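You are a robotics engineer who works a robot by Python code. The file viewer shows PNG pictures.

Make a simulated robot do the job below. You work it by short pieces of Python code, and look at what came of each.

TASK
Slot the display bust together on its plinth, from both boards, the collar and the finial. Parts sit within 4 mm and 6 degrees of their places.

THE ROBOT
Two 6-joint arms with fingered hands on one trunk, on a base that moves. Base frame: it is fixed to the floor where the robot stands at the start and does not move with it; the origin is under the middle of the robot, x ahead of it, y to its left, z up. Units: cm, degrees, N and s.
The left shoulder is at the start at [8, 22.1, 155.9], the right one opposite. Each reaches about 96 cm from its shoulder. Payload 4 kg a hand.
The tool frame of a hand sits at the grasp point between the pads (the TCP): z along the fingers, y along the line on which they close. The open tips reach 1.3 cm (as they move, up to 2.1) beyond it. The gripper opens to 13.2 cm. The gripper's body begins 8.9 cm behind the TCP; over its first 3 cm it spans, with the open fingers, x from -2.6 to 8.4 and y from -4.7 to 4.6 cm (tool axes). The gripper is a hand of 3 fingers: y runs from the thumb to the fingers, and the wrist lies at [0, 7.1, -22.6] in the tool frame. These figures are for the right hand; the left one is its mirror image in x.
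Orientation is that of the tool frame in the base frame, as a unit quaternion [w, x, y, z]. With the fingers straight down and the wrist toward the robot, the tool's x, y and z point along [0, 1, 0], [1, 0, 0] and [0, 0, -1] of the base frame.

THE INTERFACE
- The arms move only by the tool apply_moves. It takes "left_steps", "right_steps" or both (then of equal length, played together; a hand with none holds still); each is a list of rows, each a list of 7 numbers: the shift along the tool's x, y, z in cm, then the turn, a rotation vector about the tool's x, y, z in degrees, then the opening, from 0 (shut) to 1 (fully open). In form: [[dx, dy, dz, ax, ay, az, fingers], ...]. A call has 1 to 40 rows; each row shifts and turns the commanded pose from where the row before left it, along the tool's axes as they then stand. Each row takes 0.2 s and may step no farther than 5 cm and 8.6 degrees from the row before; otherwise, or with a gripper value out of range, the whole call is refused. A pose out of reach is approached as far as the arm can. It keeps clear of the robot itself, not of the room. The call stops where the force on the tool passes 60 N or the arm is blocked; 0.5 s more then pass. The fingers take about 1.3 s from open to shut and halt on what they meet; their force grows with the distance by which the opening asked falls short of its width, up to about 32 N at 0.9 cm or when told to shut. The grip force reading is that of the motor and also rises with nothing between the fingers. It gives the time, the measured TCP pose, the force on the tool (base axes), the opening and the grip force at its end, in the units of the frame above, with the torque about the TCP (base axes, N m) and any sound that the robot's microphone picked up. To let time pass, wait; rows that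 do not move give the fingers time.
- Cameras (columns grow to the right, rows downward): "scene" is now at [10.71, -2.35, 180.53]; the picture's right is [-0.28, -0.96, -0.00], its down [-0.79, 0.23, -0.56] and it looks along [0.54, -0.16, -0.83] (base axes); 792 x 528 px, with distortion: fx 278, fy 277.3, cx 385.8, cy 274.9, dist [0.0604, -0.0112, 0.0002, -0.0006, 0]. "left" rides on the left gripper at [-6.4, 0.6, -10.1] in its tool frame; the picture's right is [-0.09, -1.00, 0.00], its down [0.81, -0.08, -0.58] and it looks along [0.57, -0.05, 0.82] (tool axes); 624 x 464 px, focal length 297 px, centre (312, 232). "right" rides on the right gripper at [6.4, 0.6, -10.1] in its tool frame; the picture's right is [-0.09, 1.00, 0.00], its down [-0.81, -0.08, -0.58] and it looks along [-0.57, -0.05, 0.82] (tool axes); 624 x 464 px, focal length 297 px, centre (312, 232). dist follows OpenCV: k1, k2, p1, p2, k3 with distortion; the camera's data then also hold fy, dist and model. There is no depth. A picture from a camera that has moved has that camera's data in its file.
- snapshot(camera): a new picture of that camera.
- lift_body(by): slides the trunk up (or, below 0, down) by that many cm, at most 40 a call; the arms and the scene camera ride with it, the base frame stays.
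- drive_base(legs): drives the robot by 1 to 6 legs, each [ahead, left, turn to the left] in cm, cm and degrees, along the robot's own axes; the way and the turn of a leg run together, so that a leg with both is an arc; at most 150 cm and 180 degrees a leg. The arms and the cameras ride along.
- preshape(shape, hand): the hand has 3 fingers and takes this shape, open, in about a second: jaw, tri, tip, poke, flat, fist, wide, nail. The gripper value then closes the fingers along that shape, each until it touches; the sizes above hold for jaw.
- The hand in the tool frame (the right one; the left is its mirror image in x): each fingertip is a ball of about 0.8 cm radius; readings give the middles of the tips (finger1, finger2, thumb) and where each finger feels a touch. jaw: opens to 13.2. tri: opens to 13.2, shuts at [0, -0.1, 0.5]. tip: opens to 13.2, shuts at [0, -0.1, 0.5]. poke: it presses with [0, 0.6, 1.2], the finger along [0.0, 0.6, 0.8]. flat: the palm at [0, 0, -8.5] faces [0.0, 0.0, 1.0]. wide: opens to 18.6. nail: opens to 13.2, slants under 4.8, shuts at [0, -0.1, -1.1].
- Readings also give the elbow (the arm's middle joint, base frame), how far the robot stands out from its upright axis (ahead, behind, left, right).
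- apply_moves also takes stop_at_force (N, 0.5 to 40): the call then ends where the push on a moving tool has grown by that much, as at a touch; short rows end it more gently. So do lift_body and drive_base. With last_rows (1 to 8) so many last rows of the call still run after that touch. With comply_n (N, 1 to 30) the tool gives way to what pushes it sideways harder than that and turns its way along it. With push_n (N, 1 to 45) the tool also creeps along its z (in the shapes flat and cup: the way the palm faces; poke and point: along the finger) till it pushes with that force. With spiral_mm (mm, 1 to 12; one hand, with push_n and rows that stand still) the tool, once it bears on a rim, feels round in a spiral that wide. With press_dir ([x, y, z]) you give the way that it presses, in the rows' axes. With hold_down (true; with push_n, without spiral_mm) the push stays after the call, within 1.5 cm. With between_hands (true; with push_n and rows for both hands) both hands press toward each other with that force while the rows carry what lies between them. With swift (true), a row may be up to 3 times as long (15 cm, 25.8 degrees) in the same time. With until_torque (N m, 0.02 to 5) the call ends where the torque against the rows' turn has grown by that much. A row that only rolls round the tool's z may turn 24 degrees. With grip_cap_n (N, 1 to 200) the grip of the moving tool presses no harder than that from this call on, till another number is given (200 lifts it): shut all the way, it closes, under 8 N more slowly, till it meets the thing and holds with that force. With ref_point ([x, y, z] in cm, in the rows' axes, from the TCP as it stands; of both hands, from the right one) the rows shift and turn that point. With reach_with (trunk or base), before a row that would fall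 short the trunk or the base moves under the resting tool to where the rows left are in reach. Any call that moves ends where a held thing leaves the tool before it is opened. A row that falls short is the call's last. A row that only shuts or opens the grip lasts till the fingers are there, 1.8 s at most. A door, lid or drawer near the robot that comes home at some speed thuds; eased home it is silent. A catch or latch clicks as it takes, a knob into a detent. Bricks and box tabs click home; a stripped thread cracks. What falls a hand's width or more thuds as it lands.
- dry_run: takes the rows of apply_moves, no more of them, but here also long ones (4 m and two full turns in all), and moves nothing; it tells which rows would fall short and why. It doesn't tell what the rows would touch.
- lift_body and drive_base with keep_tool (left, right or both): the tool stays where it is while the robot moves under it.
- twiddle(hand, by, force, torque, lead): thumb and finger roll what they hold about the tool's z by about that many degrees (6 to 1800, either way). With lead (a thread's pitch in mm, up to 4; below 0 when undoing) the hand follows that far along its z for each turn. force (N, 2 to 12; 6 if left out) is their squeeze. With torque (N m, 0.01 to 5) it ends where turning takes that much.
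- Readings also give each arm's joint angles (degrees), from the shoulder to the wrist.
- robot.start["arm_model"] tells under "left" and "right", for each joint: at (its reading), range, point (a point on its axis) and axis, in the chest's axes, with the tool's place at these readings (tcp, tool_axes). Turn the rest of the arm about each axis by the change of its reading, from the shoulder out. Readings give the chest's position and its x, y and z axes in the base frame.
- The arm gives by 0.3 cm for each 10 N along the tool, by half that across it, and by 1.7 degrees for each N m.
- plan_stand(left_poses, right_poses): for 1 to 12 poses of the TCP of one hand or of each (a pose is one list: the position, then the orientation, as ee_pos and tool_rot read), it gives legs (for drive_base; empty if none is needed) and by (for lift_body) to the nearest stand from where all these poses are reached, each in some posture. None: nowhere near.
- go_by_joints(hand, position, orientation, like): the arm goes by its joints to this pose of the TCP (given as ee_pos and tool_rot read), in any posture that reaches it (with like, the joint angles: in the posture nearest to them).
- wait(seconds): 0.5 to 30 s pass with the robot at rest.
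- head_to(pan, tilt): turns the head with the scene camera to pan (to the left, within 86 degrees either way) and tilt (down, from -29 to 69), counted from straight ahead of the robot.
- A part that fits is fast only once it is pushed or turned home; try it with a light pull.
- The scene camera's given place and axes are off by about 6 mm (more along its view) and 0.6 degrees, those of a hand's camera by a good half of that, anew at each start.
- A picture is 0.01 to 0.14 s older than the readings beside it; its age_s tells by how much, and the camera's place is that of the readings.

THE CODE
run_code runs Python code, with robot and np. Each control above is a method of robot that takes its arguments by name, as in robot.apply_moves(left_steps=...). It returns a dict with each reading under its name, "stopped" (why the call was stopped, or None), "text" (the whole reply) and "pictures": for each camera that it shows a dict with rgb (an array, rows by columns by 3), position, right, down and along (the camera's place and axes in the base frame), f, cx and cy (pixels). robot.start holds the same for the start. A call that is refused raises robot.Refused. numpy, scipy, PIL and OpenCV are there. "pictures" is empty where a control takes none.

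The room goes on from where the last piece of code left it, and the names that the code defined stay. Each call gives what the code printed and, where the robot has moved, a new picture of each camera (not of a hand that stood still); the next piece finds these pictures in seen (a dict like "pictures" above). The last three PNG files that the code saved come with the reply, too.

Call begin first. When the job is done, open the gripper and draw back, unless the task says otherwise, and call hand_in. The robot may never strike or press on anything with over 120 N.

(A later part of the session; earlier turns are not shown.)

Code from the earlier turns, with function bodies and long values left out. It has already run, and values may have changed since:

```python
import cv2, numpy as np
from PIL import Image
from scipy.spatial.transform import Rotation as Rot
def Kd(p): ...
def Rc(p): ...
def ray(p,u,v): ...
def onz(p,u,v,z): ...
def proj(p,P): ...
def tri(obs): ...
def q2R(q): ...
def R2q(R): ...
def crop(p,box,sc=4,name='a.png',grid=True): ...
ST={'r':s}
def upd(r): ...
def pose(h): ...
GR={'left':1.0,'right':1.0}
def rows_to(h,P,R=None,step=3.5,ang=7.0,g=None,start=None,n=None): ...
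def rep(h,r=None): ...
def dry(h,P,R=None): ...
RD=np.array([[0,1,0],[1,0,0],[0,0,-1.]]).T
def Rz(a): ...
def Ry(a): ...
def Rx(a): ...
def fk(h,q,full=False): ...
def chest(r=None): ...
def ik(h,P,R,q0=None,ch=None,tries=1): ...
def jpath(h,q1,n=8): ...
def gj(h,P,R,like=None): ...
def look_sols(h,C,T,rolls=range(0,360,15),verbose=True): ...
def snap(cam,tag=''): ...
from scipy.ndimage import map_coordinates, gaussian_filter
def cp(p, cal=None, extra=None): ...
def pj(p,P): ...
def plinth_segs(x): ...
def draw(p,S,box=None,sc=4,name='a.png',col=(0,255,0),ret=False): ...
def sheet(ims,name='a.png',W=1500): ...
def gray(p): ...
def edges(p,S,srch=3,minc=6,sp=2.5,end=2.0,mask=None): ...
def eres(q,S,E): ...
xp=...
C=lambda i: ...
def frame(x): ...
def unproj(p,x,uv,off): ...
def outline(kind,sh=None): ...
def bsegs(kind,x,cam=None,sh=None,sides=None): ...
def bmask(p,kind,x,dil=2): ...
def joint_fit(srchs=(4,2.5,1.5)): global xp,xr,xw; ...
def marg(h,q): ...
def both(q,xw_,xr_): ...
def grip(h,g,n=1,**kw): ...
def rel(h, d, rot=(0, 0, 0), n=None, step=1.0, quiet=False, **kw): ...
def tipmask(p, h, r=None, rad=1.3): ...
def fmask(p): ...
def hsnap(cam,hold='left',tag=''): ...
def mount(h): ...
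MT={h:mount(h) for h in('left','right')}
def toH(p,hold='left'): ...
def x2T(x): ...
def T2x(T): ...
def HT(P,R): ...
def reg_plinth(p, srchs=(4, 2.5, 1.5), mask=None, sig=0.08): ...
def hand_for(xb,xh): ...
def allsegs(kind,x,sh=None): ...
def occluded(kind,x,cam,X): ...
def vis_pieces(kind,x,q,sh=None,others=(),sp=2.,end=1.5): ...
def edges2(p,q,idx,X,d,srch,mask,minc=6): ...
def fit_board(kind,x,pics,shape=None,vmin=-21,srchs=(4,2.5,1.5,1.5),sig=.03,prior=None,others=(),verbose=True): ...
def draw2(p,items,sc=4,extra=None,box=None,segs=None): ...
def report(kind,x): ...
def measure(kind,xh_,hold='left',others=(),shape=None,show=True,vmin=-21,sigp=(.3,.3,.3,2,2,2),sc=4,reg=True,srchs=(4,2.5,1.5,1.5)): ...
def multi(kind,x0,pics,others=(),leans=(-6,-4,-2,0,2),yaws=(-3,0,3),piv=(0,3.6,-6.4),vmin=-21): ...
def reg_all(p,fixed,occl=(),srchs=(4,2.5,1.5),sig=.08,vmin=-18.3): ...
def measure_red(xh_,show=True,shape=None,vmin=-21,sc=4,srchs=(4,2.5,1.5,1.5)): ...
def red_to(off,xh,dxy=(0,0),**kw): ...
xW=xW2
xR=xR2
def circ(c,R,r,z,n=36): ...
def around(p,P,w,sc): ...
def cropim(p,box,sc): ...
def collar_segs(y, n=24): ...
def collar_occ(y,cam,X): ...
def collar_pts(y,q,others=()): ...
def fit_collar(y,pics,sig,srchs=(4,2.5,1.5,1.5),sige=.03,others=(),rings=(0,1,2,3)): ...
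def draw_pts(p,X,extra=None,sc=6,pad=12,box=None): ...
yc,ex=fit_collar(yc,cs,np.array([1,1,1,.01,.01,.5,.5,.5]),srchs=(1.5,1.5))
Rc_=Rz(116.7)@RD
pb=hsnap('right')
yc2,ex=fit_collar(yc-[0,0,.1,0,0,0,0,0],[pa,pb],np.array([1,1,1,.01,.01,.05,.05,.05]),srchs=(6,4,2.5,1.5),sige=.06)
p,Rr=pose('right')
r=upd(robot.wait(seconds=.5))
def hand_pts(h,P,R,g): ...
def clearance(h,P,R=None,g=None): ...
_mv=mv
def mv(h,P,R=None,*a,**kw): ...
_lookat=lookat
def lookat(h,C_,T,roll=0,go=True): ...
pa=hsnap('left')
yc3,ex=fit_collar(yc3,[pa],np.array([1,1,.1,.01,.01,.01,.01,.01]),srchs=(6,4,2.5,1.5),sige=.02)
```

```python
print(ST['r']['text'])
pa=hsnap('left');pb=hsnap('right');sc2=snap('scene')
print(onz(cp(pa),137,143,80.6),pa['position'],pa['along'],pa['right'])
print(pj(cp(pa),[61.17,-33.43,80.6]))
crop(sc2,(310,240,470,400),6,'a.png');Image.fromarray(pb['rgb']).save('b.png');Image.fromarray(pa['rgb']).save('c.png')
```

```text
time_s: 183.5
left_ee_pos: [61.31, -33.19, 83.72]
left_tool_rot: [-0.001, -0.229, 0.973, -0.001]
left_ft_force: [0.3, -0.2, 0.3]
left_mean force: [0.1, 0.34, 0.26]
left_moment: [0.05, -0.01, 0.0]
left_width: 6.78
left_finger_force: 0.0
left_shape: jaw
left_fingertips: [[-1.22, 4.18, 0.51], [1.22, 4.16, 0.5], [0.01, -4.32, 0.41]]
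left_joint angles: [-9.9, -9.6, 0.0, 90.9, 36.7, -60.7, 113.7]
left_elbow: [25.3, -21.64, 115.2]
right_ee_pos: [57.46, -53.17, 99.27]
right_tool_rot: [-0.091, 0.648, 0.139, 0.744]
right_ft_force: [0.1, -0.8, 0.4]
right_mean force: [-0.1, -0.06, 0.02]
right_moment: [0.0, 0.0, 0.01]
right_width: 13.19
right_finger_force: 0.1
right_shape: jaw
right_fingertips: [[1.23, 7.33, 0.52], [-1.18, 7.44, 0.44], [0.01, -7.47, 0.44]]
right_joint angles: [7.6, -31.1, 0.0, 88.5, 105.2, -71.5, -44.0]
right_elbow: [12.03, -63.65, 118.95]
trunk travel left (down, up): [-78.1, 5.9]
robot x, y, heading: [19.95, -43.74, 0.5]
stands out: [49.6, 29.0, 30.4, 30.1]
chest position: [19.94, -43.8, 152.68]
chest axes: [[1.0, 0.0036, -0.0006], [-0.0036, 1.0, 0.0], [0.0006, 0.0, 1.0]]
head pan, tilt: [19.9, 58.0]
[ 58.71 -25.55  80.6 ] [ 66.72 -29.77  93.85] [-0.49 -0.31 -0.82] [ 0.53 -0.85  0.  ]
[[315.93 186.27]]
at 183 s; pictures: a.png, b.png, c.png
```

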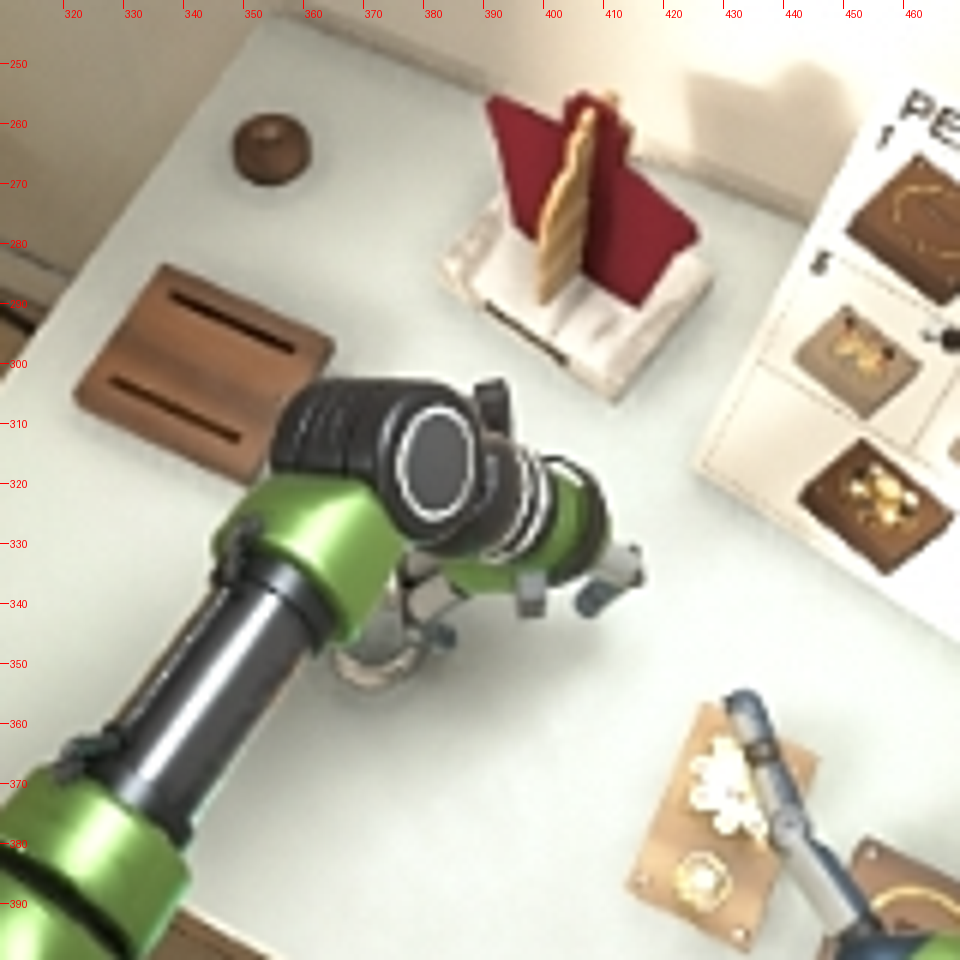

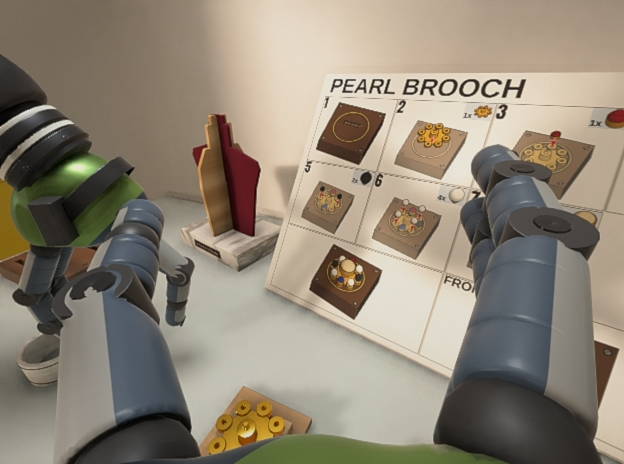

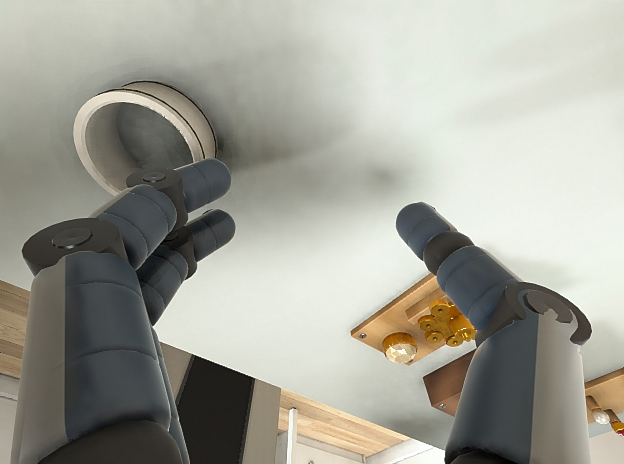

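```python
rel('left',[0,0,4],step=1,stop_at_force=5)
mv('left',[58.7,-25.5,87],Rc_,step=1.5,stop_at_force=5)
upd(robot.wait(seconds=1))
pa=hsnap('left');pb=hsnap('right')
y0=yc3.copy();y0[:2]=[58.7,-25.5]
yc4,ex=fit_collar(y0,[pa],np.array([1,1,.05,.01,.01,.01,.01,.01]),srchs=(9,6,4,2.5,1.5),sige=.02)
sheet([draw_pts(pa,collar_pts(yc4,cp(pa))[1],pa['extra']+ex[0]),draw2(pb,[('wood',xW),('red',xR)],sc=4,segs=plinth_segs(xp)[12:])])
```

```text
left t 185.8 pos [ 61.22 -33.38  87.85] F [-0.4, -0.7, -0.4] M [-0.01, 0.0, 0.0] w 6.78 gf 0.1 stop: None
left t 189.6 pos [ 58.68 -25.71  86.93] F [0.0, 0.8, -0.5] M [-0.03, 0.0, 0.01] w 6.78 gf 0.0 stop: None
collar [ 58.55 -25.62  80.61   0.    -0.     2.36   2.77   2.6 ] 0.71 [116]
at 191 s; pictures: scene, left, a.png
```

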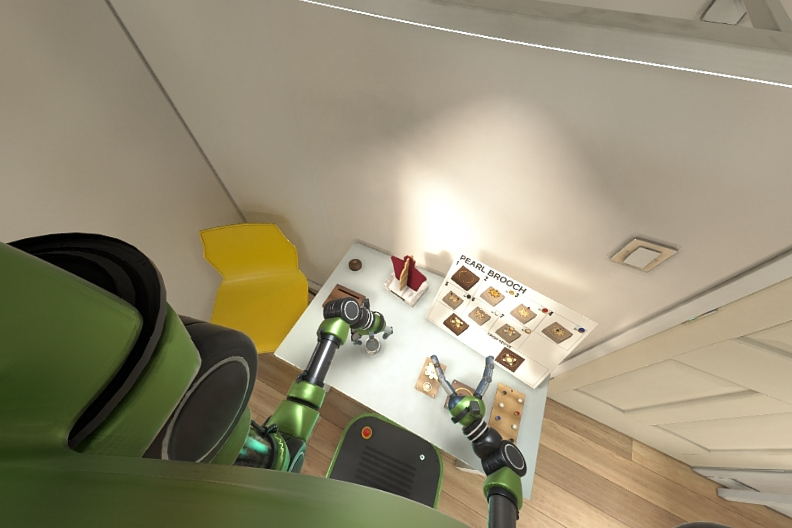

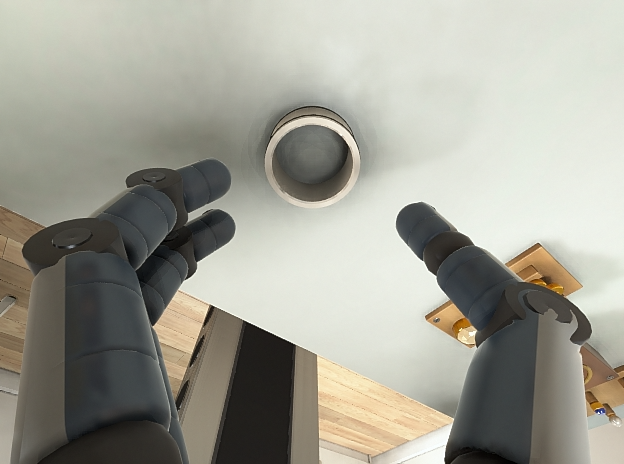

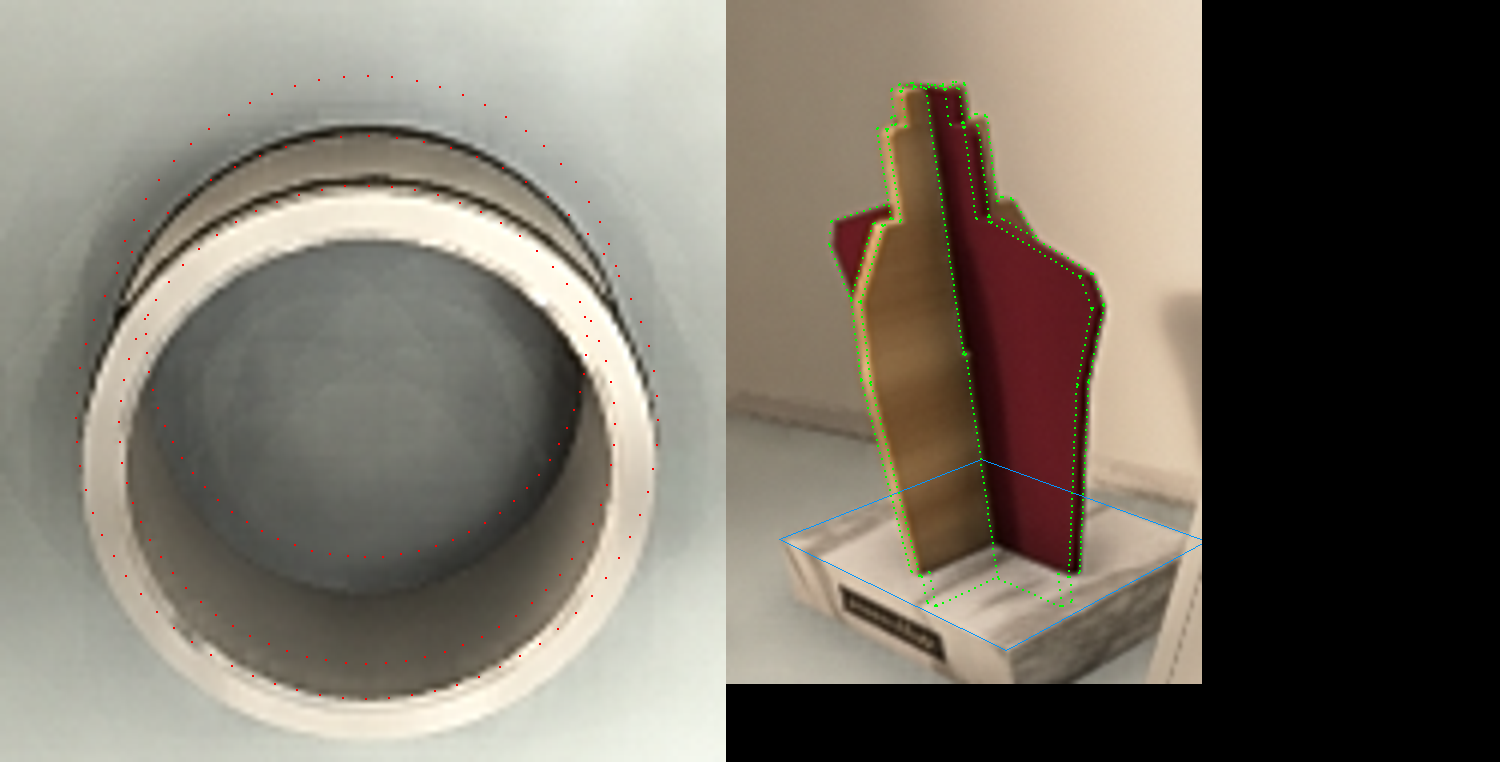

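```python
y0=yc3.copy();y0[:2]=onz(cp(pa),312.5,161,80.6)[:2];print(y0)
yc4,ex=fit_collar(y0,[pa],np.array([1,1,.05,.01,.01,.01,.01,.01]),srchs=(4,2.5,1.5),sige=.02)
mv('left',[yc4[0],yc4[1],83],Rc_,step=1,stop_at_force=4)
upd(robot.wait(seconds=.5));pa=hsnap('left')
yc5,ex=fit_collar(yc4,[pa],np.array([1,1,.1,.01,.01,.01,.01,.01]),srchs=(4,2.5,1.5),sige=.02)
sheet([draw_pts(pa,collar_pts(yc5,cp(pa))[1],pa['extra']+ex[0])]);print(pose('left')[0])
```

```text
[ 58.45 -25.74  80.62   0.    -0.     2.35   2.78   2.6 ]
collar [ 58.56 -25.66  80.59   0.    -0.     2.36   2.76   2.6 ] 0.78 [122]
left t 192.7 pos [ 58.53 -25.39  83.04] F [0.9, -0.4, -0.2] M [-0.03, 0.04, -0.02] w 6.78 gf 0.1 stop: None
collar [ 58.59 -25.62  80.65   0.     0.     2.36   2.76   2.6 ] 0.77 [92]
[ 58.52 -25.39  83.03]
at 193 s; pictures: scene, left, a.png
```

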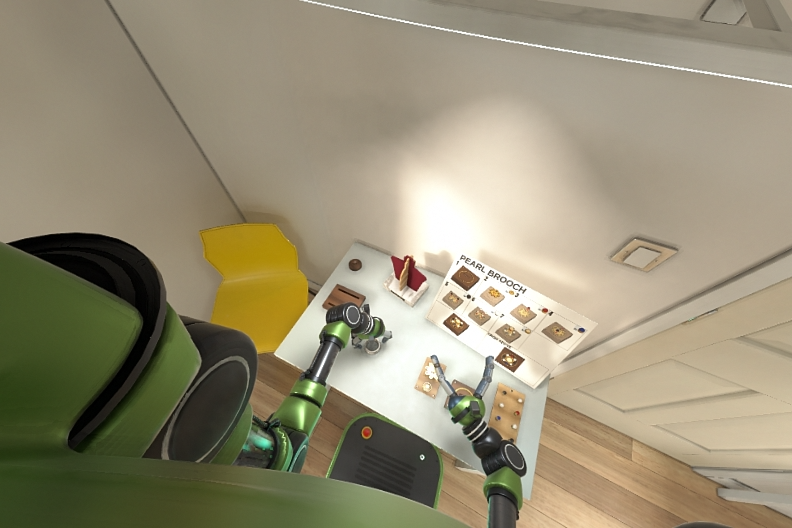

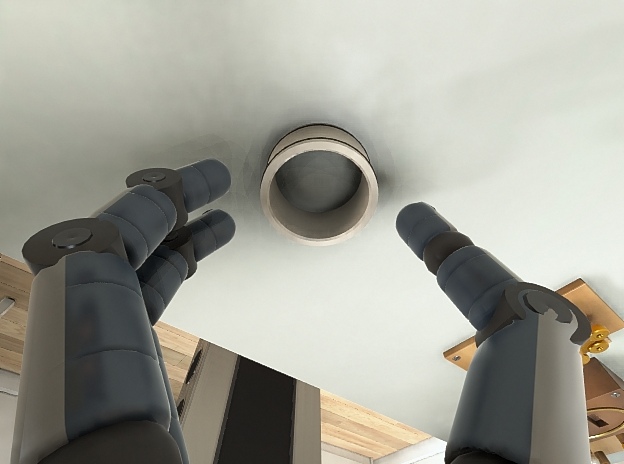

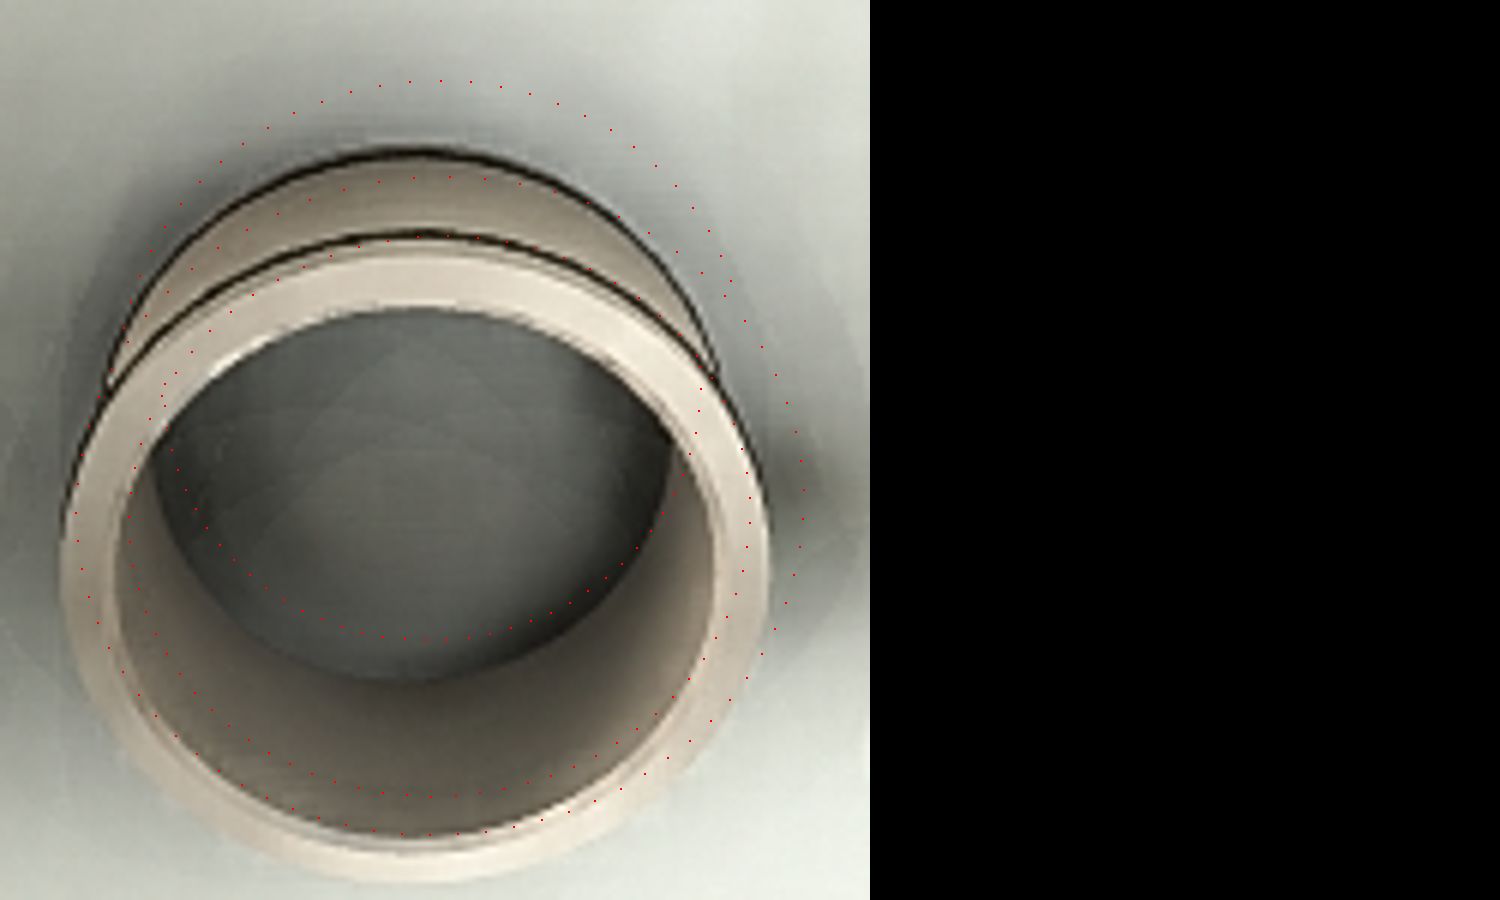

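```python
def gmag(p):
    if 'gm' not in p:
        g=gray(p);p['gm']=np.sqrt(np.sqrt(sum(np.gradient(c,axis=0)**2+np.gradient(c,axis=1)**2 for c in g)))
    return p['gm']
def coarse(pics,Xs,rng=(.8,.8,0),st=.06):
    ax=[np.arange(-r,r+1e-6,st) if r else np.array([0.]) for r in rng];D=np.stack(np.meshgrid(*ax,indexing='ij'),-1).reshape(-1,3);sc_=np.zeros(len(D))
    for p,X in zip(pics,Xs):
        G=gmag(p)*(fmask(p)==0);uv=pj(cp(p),(X[None]+D[:,None]).reshape(-1,3));sc_+=map_coordinates(G,[uv[:,1],uv[:,0]],order=1).reshape(len(D),-1).sum(1)
    return D[sc_.argmax()]
y0=yc5.copy();y0[2]=80.62;y0[5:]=[2.35,2.78,2.6];y0[:3]+=coarse([pa],[collar_pts(y0,cp(pa))[1]]);print(y0)
yc5,ex=fit_collar(y0,[pa],np.array([1,1,.2,.01,.01,.01,.01,.01]),srchs=(2.5,1.5),sige=.02)
sheet([draw_pts(pa,collar_pts(yc5,cp(pa))[1],pa['extra']+ex[0])]);print(pose('left')[0],pa['position']-pa['tR']@MT['left'][0])
```

```text
[ 58.09 -25.76  80.62   0.     0.     2.35   2.78   2.6 ]
collar [ 58.04 -25.76  80.54   0.     0.     2.35   2.78   2.6 ] 0.28 [185]
[ 58.52 -25.39  83.03] [ 58.36 -25.41  82.94]
at 193 s; pictures: a.png
```

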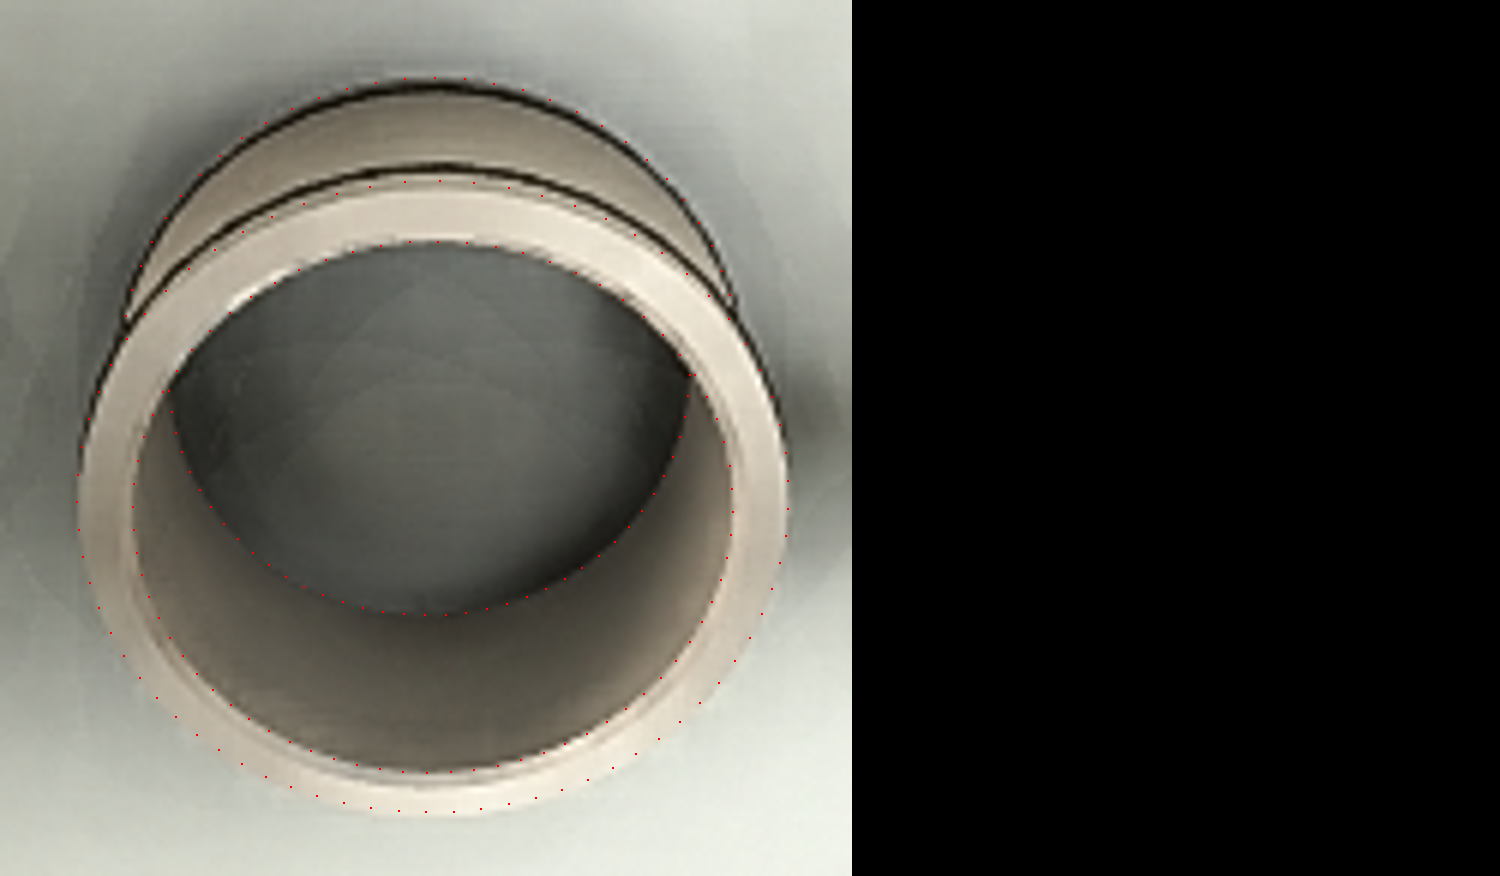

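```python
rel('left',[-.3,-.38,0],n=2)
r=rel('left',[0,0,-3.05],step=.4,stop_at_force=3)
pa=hsnap('left');Image.fromarray(pa['rgb']).save('a.png')
if not r['stopped']:
    r=upd(robot.apply_moves(left_steps=[[0,0,0,0,0,0,g] for g in(.47,.43,.4,.36,.3)],grip_cap_n=12))
    r=grip('left',0,2,grip_cap_n=12)
```

```text
left t 194.0 pos [ 58.2  -25.78  82.87] F [0.3, 0.2, -0.5] M [-0.02, 0.02, -0.01] w 6.78 gf 0.1 stop: None
left t 196.1 pos [ 58.24 -25.92  80.04] F [-0.4, -0.2, 0.3] M [-0.02, -0.02, -0.04] w 6.78 gf 0.0 stop: None
left t 198.3 pos [ 58.23 -25.91  80.03] F [-0.4, 0.4, -0.1] M [-0.02, -0.02, 0.01] w 4.94 gf 12.9 stop: None
[[-1.19, 3.48, 0.48], [1.28, 3.3, 0.49], [0.04, -3.18, 0.4]] {'left_touch': [[-1.05, 2.8, 0.45], [1.03, 2.66, 0.49], [-0.11, -2.5, 0.3]]}
at 198 s; pictures: scene, left, a.png
```

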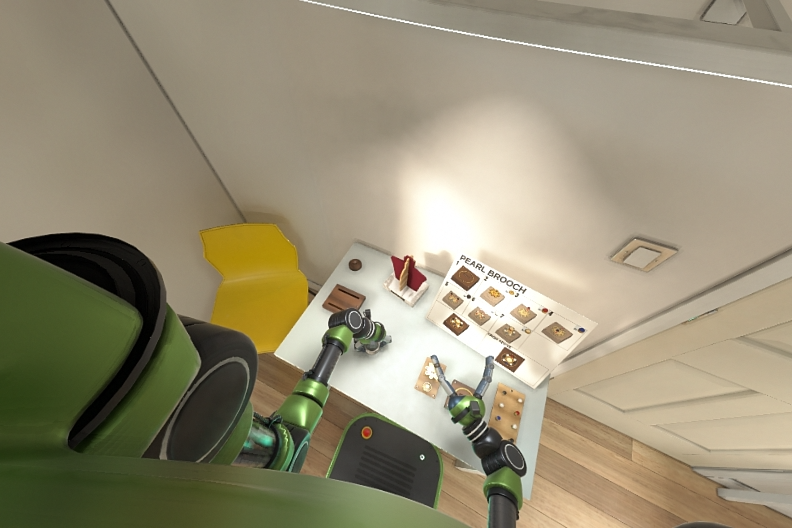

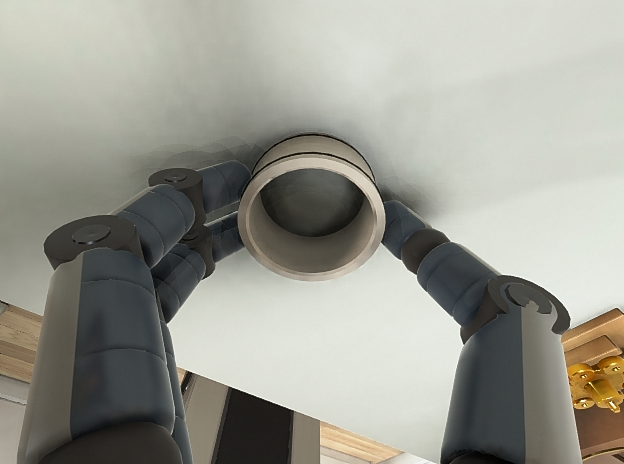

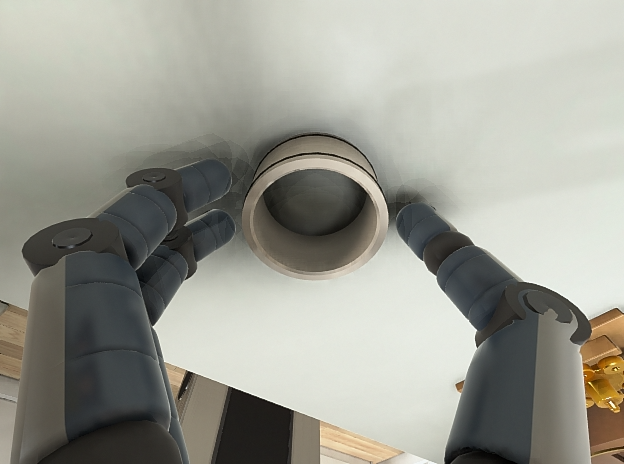

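```python
rel('left',[0,0,3],step=.7)
mv('left',[58.2,-25.9,104.5],Rc_,step=2.5)
print(ST['r'].get('left_touch'))
mv('left',[85.6,-29.3,104],Rc_,step=2.5)
print(ST['r'].get('left_touch'))
P,R=lookat('right',[63,-37,108],[85.7,-29,98],go=False);print(clearance('right',P,R));dry('right',P,R)
```

```text
left t 199.7 pos [ 58.36 -25.73  82.91] F [-0.6, -0.1, 0.2] M [-0.03, 0.01, 0.01] w 4.94 gf 12.5 stop: None
left t 202.2 pos [ 58.22 -25.88 104.46] F [0.2, 0.7, 0.8] M [-0.04, -0.02, 0.0] w 4.94 gf 12.2 stop: None
[[-1.04, 2.74, 0.47], [0.96, 2.75, 0.49], [-0.11, -2.43, 0.4]]
left t 205.3 pos [ 85.47 -29.14 104.11] F [0.3, -0.4, 0.2] M [0.02, 0.05, -0.03] w 4.94 gf 12.2 stop: None
[[-1.04, 2.76, 0.51], [0.94, 2.76, 0.54], [-0.07, -2.52, 0.45]]
tcp [ 73.72 -33.25 103.63] z [0.92 0.32 0.22] [-34.  -2.   0.  71. 135. -37. -61.] 0.0 tips [ 76.52 -40.18 104.41] [ 71.85 -25.99 103.06]
9.405282527149057
every row is in reach
right fingertips at the last pose, as now bent (base frame): [[76.1, -40.1, 105.7], [76.7, -40.1, 103.3], [71.7, -26.1, 103.2]]
at 205 s; pictures: scene, left
```

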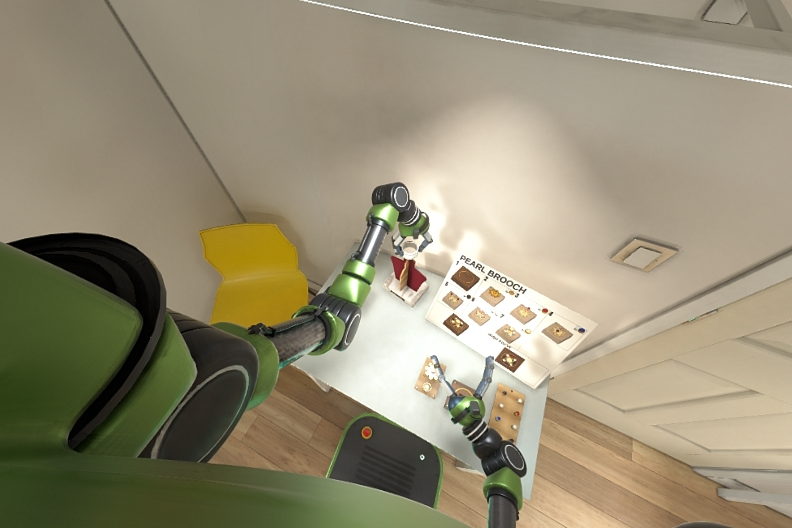

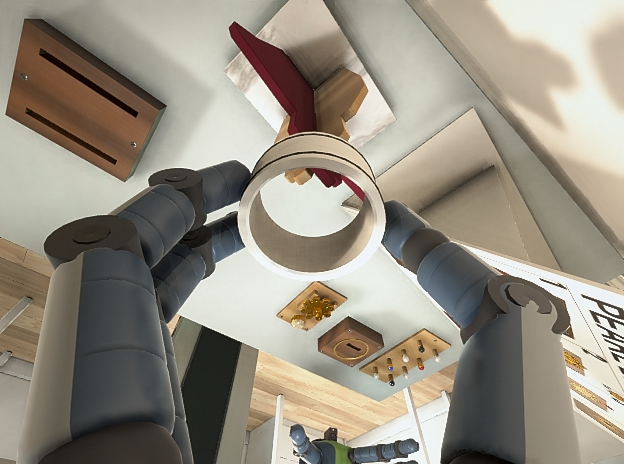

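```python
mv('right',P,R,step=2.5)
upd(robot.wait(seconds=.5))
FIX=lambda:[('wood',xW),('red',xR)]
def cmask(p,y,dil=4):
    m=np.zeros(p['rgb'].shape[:2],np.uint8);uv=pj(cp(p),collar_segs(y).reshape(-1,3));cv2.fillConvexPoly(m,cv2.convexHull(np.round(uv).astype(np.int32)),1)
    return cv2.dilate(m,np.ones((2*dil+1,)*2,np.uint8))
def measure_collar(y0,show=True,co=True):
    pa=hsnap('left');pb=hsnap('right')
    for p in(pa,pb):
        fm=p['fm'];p['fm']=fm|cmask(p,y0,6);reg_all(p,FIX());p['fm']=fm
    y0=y0.copy()
    if co: y0[:3]+=coarse([pa,pb],[collar_pts(y0,cp(p),FIX())[1] for p in(pa,pb)],(.4,.4,.3),.07)
    y,ex=fit_collar(y0,[pa,pb],np.array([.5,.5,.5,3,3,.02,.02,.02]),srchs=(3,2,1.5),sige=.02,others=FIX())
    R=Rx(y[3])@Ry(y[4]);bot=y[:3]-R[:,2]*y[7];nk=(xW[:3]+xR[:3])/2
    print('bottom-neck top',bot-nk,'tilt',y[3:5])
    if show:
        ims=[]
        for p,e in zip((pa,pb),ex):
            q=cp(p,None,p['extra']+e);X=[collar_pts(y,q,FIX())[1]]
            for k,x in FIX():
                Z=vis_pieces(k,x,q,others=[f for f in FIX() if f[0]!=k])[1];Z=Z[Z[:,2]>93];X.append(Z[~collar_occ(y,q['position'],Z)])
            ims.append(draw_pts(p,np.concatenate(X),p['extra']+e,sc=4 if p is pa else 6))
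        sheet(ims)
    return y,bot-nk
y0=yc5.copy();y0[:3]=pose('left')[0]+[-.07,.15,.55]
yC,dC=measure_collar(y0)
```

```text
right t 208.2 pos [ 73.6  -33.29 103.83] F [0.4, 0.4, 0.1] M [-0.03, -0.01, 0.02] w 13.19 gf 0.0 stop: None
reg left 148 [78, 136] [ 0.07 -0.06 -0.11 -0.01 -0.12  0.03] 0.42
reg right 98 [249, 305] [-0.06 -0.04  0.07 -0.02 -0.13  0.03] 0.37
collar [ 85.67 -28.91 104.76  -1.35   0.43   2.31   2.78   2.55] 0.46 [174, 138]
bottom-neck top [0.01 0.22 3.06] tilt [-1.35  0.43]
at 209 s; pictures: scene, right
```

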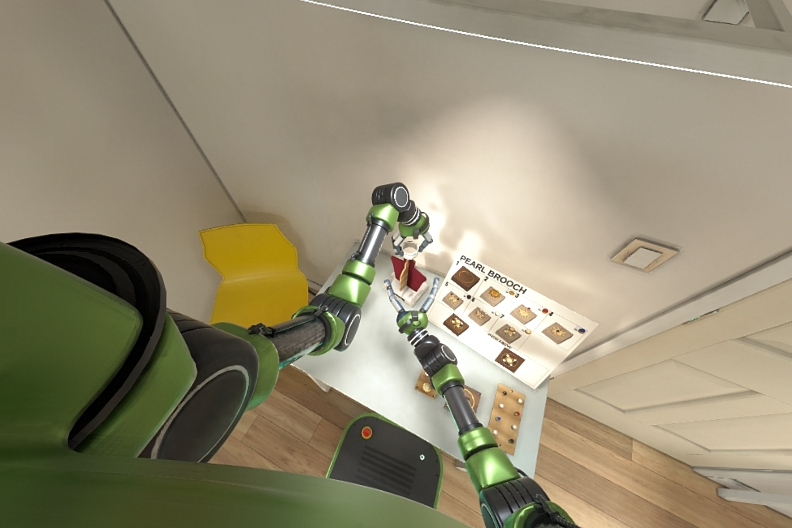

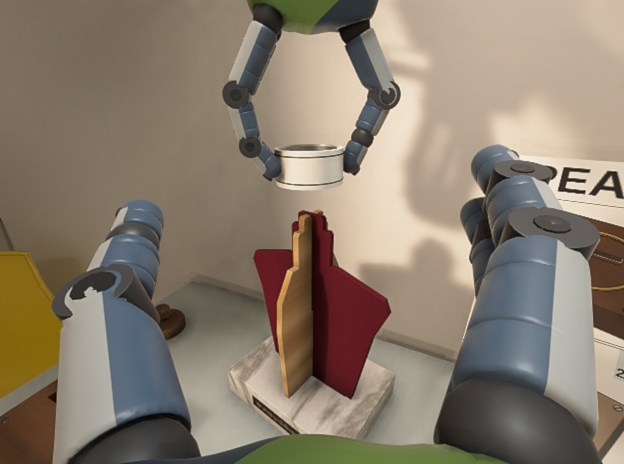

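```python
rel('left',[0,-.24,-1],rot=(1.2,-.4,0),n=4)
r=rel('left',[0,0,-2.6],step=.3,stop_at_force=3)
upd(robot.wait(seconds=.5))
y0=yC.copy();y0[:3]+=[0,-.24,-3.6];y0[3:5]=0
yC,dC=measure_collar(y0)
im=Image.open('a.png');print(im.size);im.thumbnail((1400,1400));im.save('b.png')
```

```text
left t 210.6 pos [ 85.64 -29.4  103.15] F [0.0, -0.3, -0.2] M [-0.02, -0.01, -0.01] w 4.86 gf 12.0 stop: None
left t 213.1 pos [ 85.4  -29.35 100.5 ] F [0.1, 0.4, -0.5] M [0.02, 0.03, -0.02] w 4.86 gf 12.7 stop: None
reg left 144 [59, 133] [ 0.06 -0.15 -0.07 -0.06 -0.11 -0.02] 0.37
reg right 93 [197, 257] [-0.06 -0.05  0.09 -0.06 -0.12  0.01] 0.34
collar [ 85.45 -29.24 101.18   0.02   0.23   2.31   2.78   2.53] 0.53 [163, 142]
bottom-neck top [-0.2  -0.05 -0.5 ] tilt [0.02 0.23]
(1500, 2002)
at 214 s; pictures: scene, left, b.png
```

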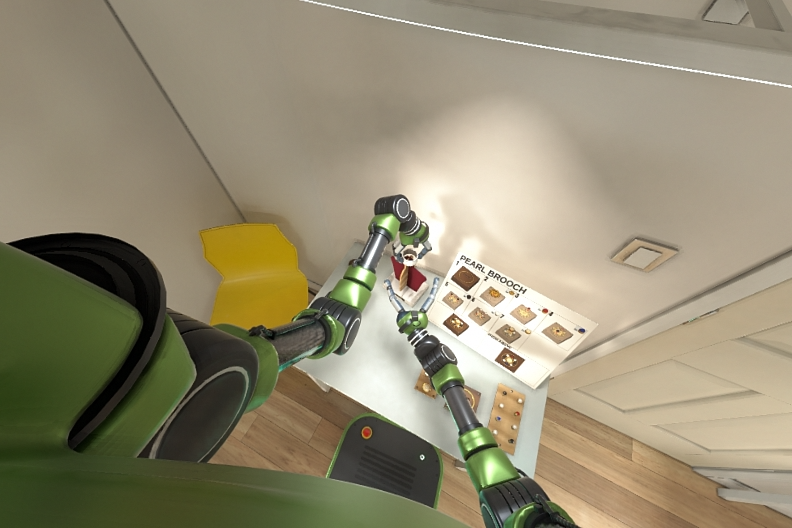

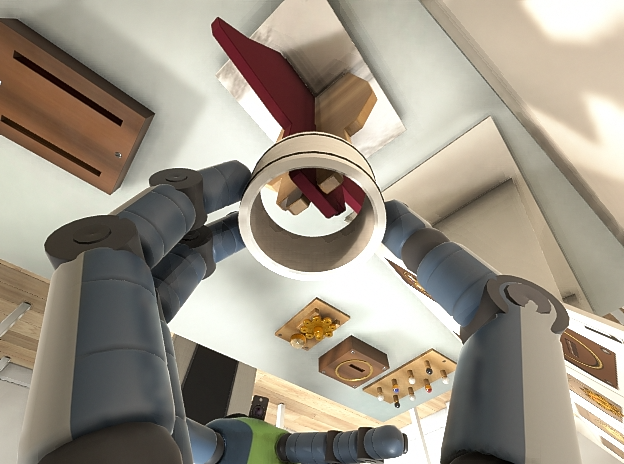

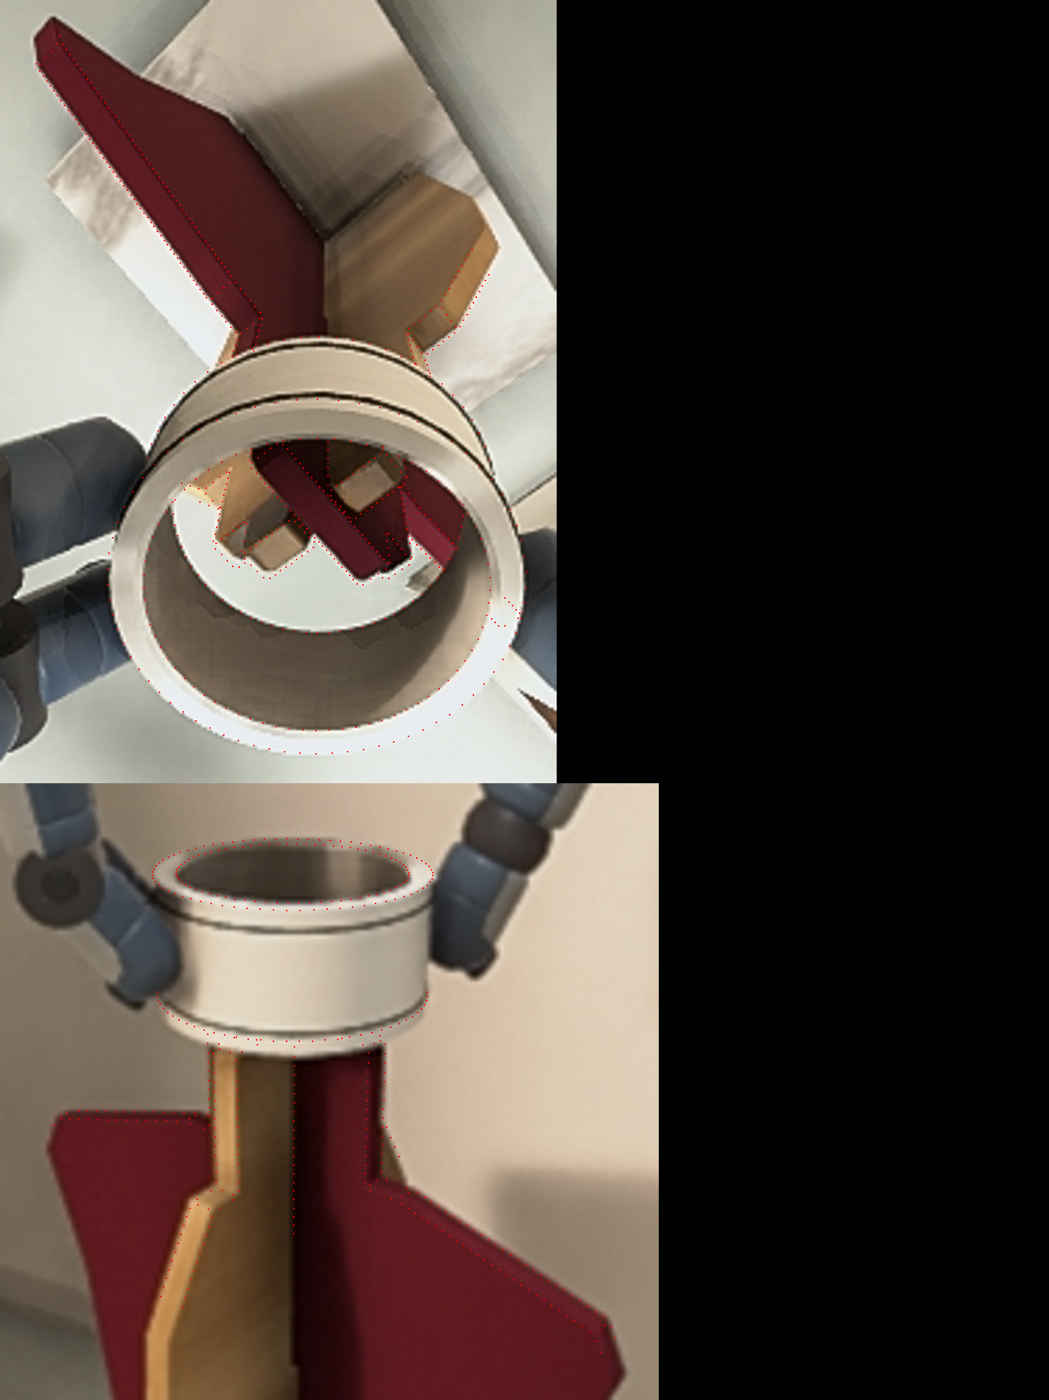

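```python
rel('left',[.18,.05,0],n=1)
r=rel('left',[0,0,-1.6],step=.1,stop_at_force=2.5)
r=upd(robot.wait(seconds=.5));print(r['left_mean force'],r['left_moment'])
pb=hsnap('right');crop(pb,(240,130,390,300),6,'b.png')
```

```text
left t 214.1 pos [ 85.53 -29.41 100.42] F [-0.3, 0.1, -1.0] M [0.0, 0.01, -0.03] w 4.86 gf 12.2 stop: None
left t 217.7 pos [ 85.58 -29.28  98.93] F [-0.2, -0.8, 0.7] M [-0.01, -0.01, -0.01] w 4.86 gf 11.7 stop: None
[-0.03, 0.12, -0.55] [0.0, 0.02, -0.01]
at 218 s; pictures: scene, left, b.png
```

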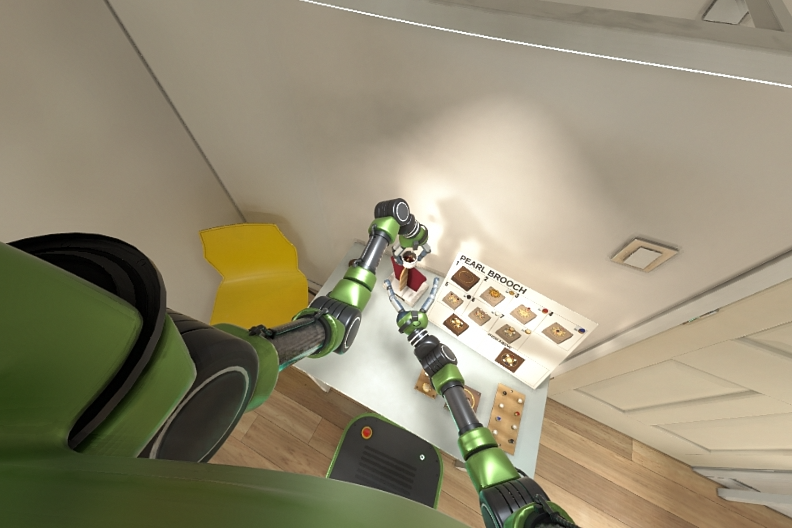

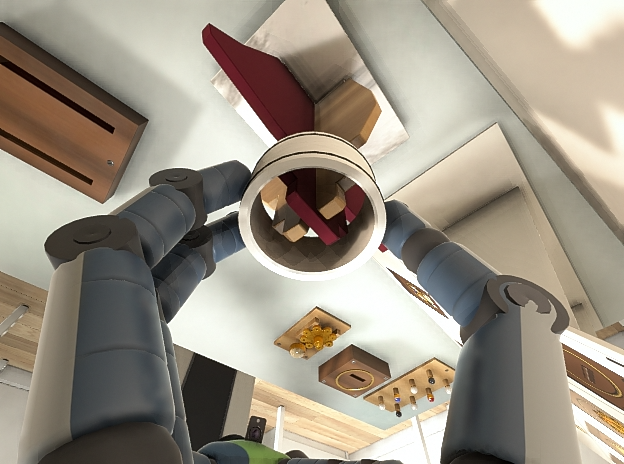

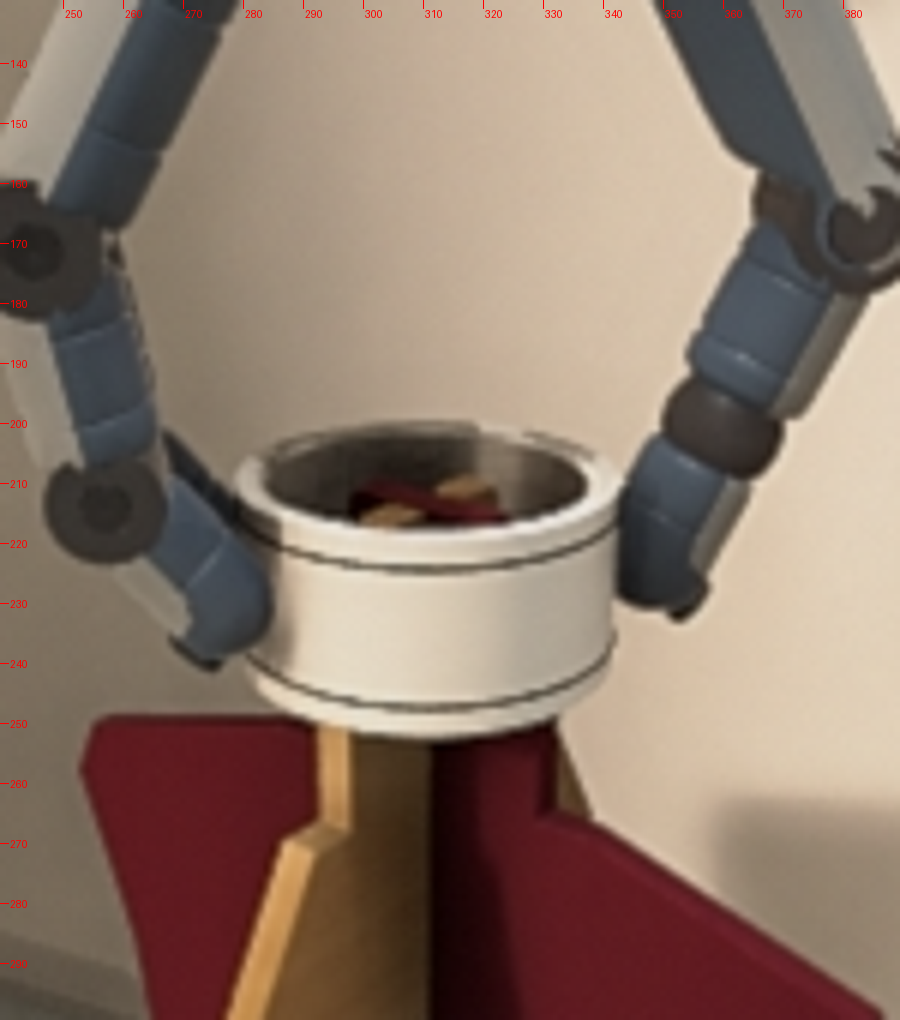

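```python
r=rel('left',[0,0,-2.8],step=.12,stop_at_force=3.5)
r=upd(robot.wait(seconds=.5));print(r['left_mean force'],r['left_moment'])
pb=hsnap('right');crop(pb,(240,150,390,310),6,'b.png')
```

```text
left t 222.9 pos [ 85.71 -29.32  96.95] F [0.1, -0.4, 0.6] M [0.01, 0.0, -0.01] w 4.86 gf 11.8 stop: stopped in row 21 (left hand): the force on the tool changed by as much as was asked; the commanded pose now lies on the row's line, as far along as the tool got
[-0.13, 0.06, 1.24] [-0.01, -0.02, -0.01]
at 223 s; pictures: scene, left, b.png
```

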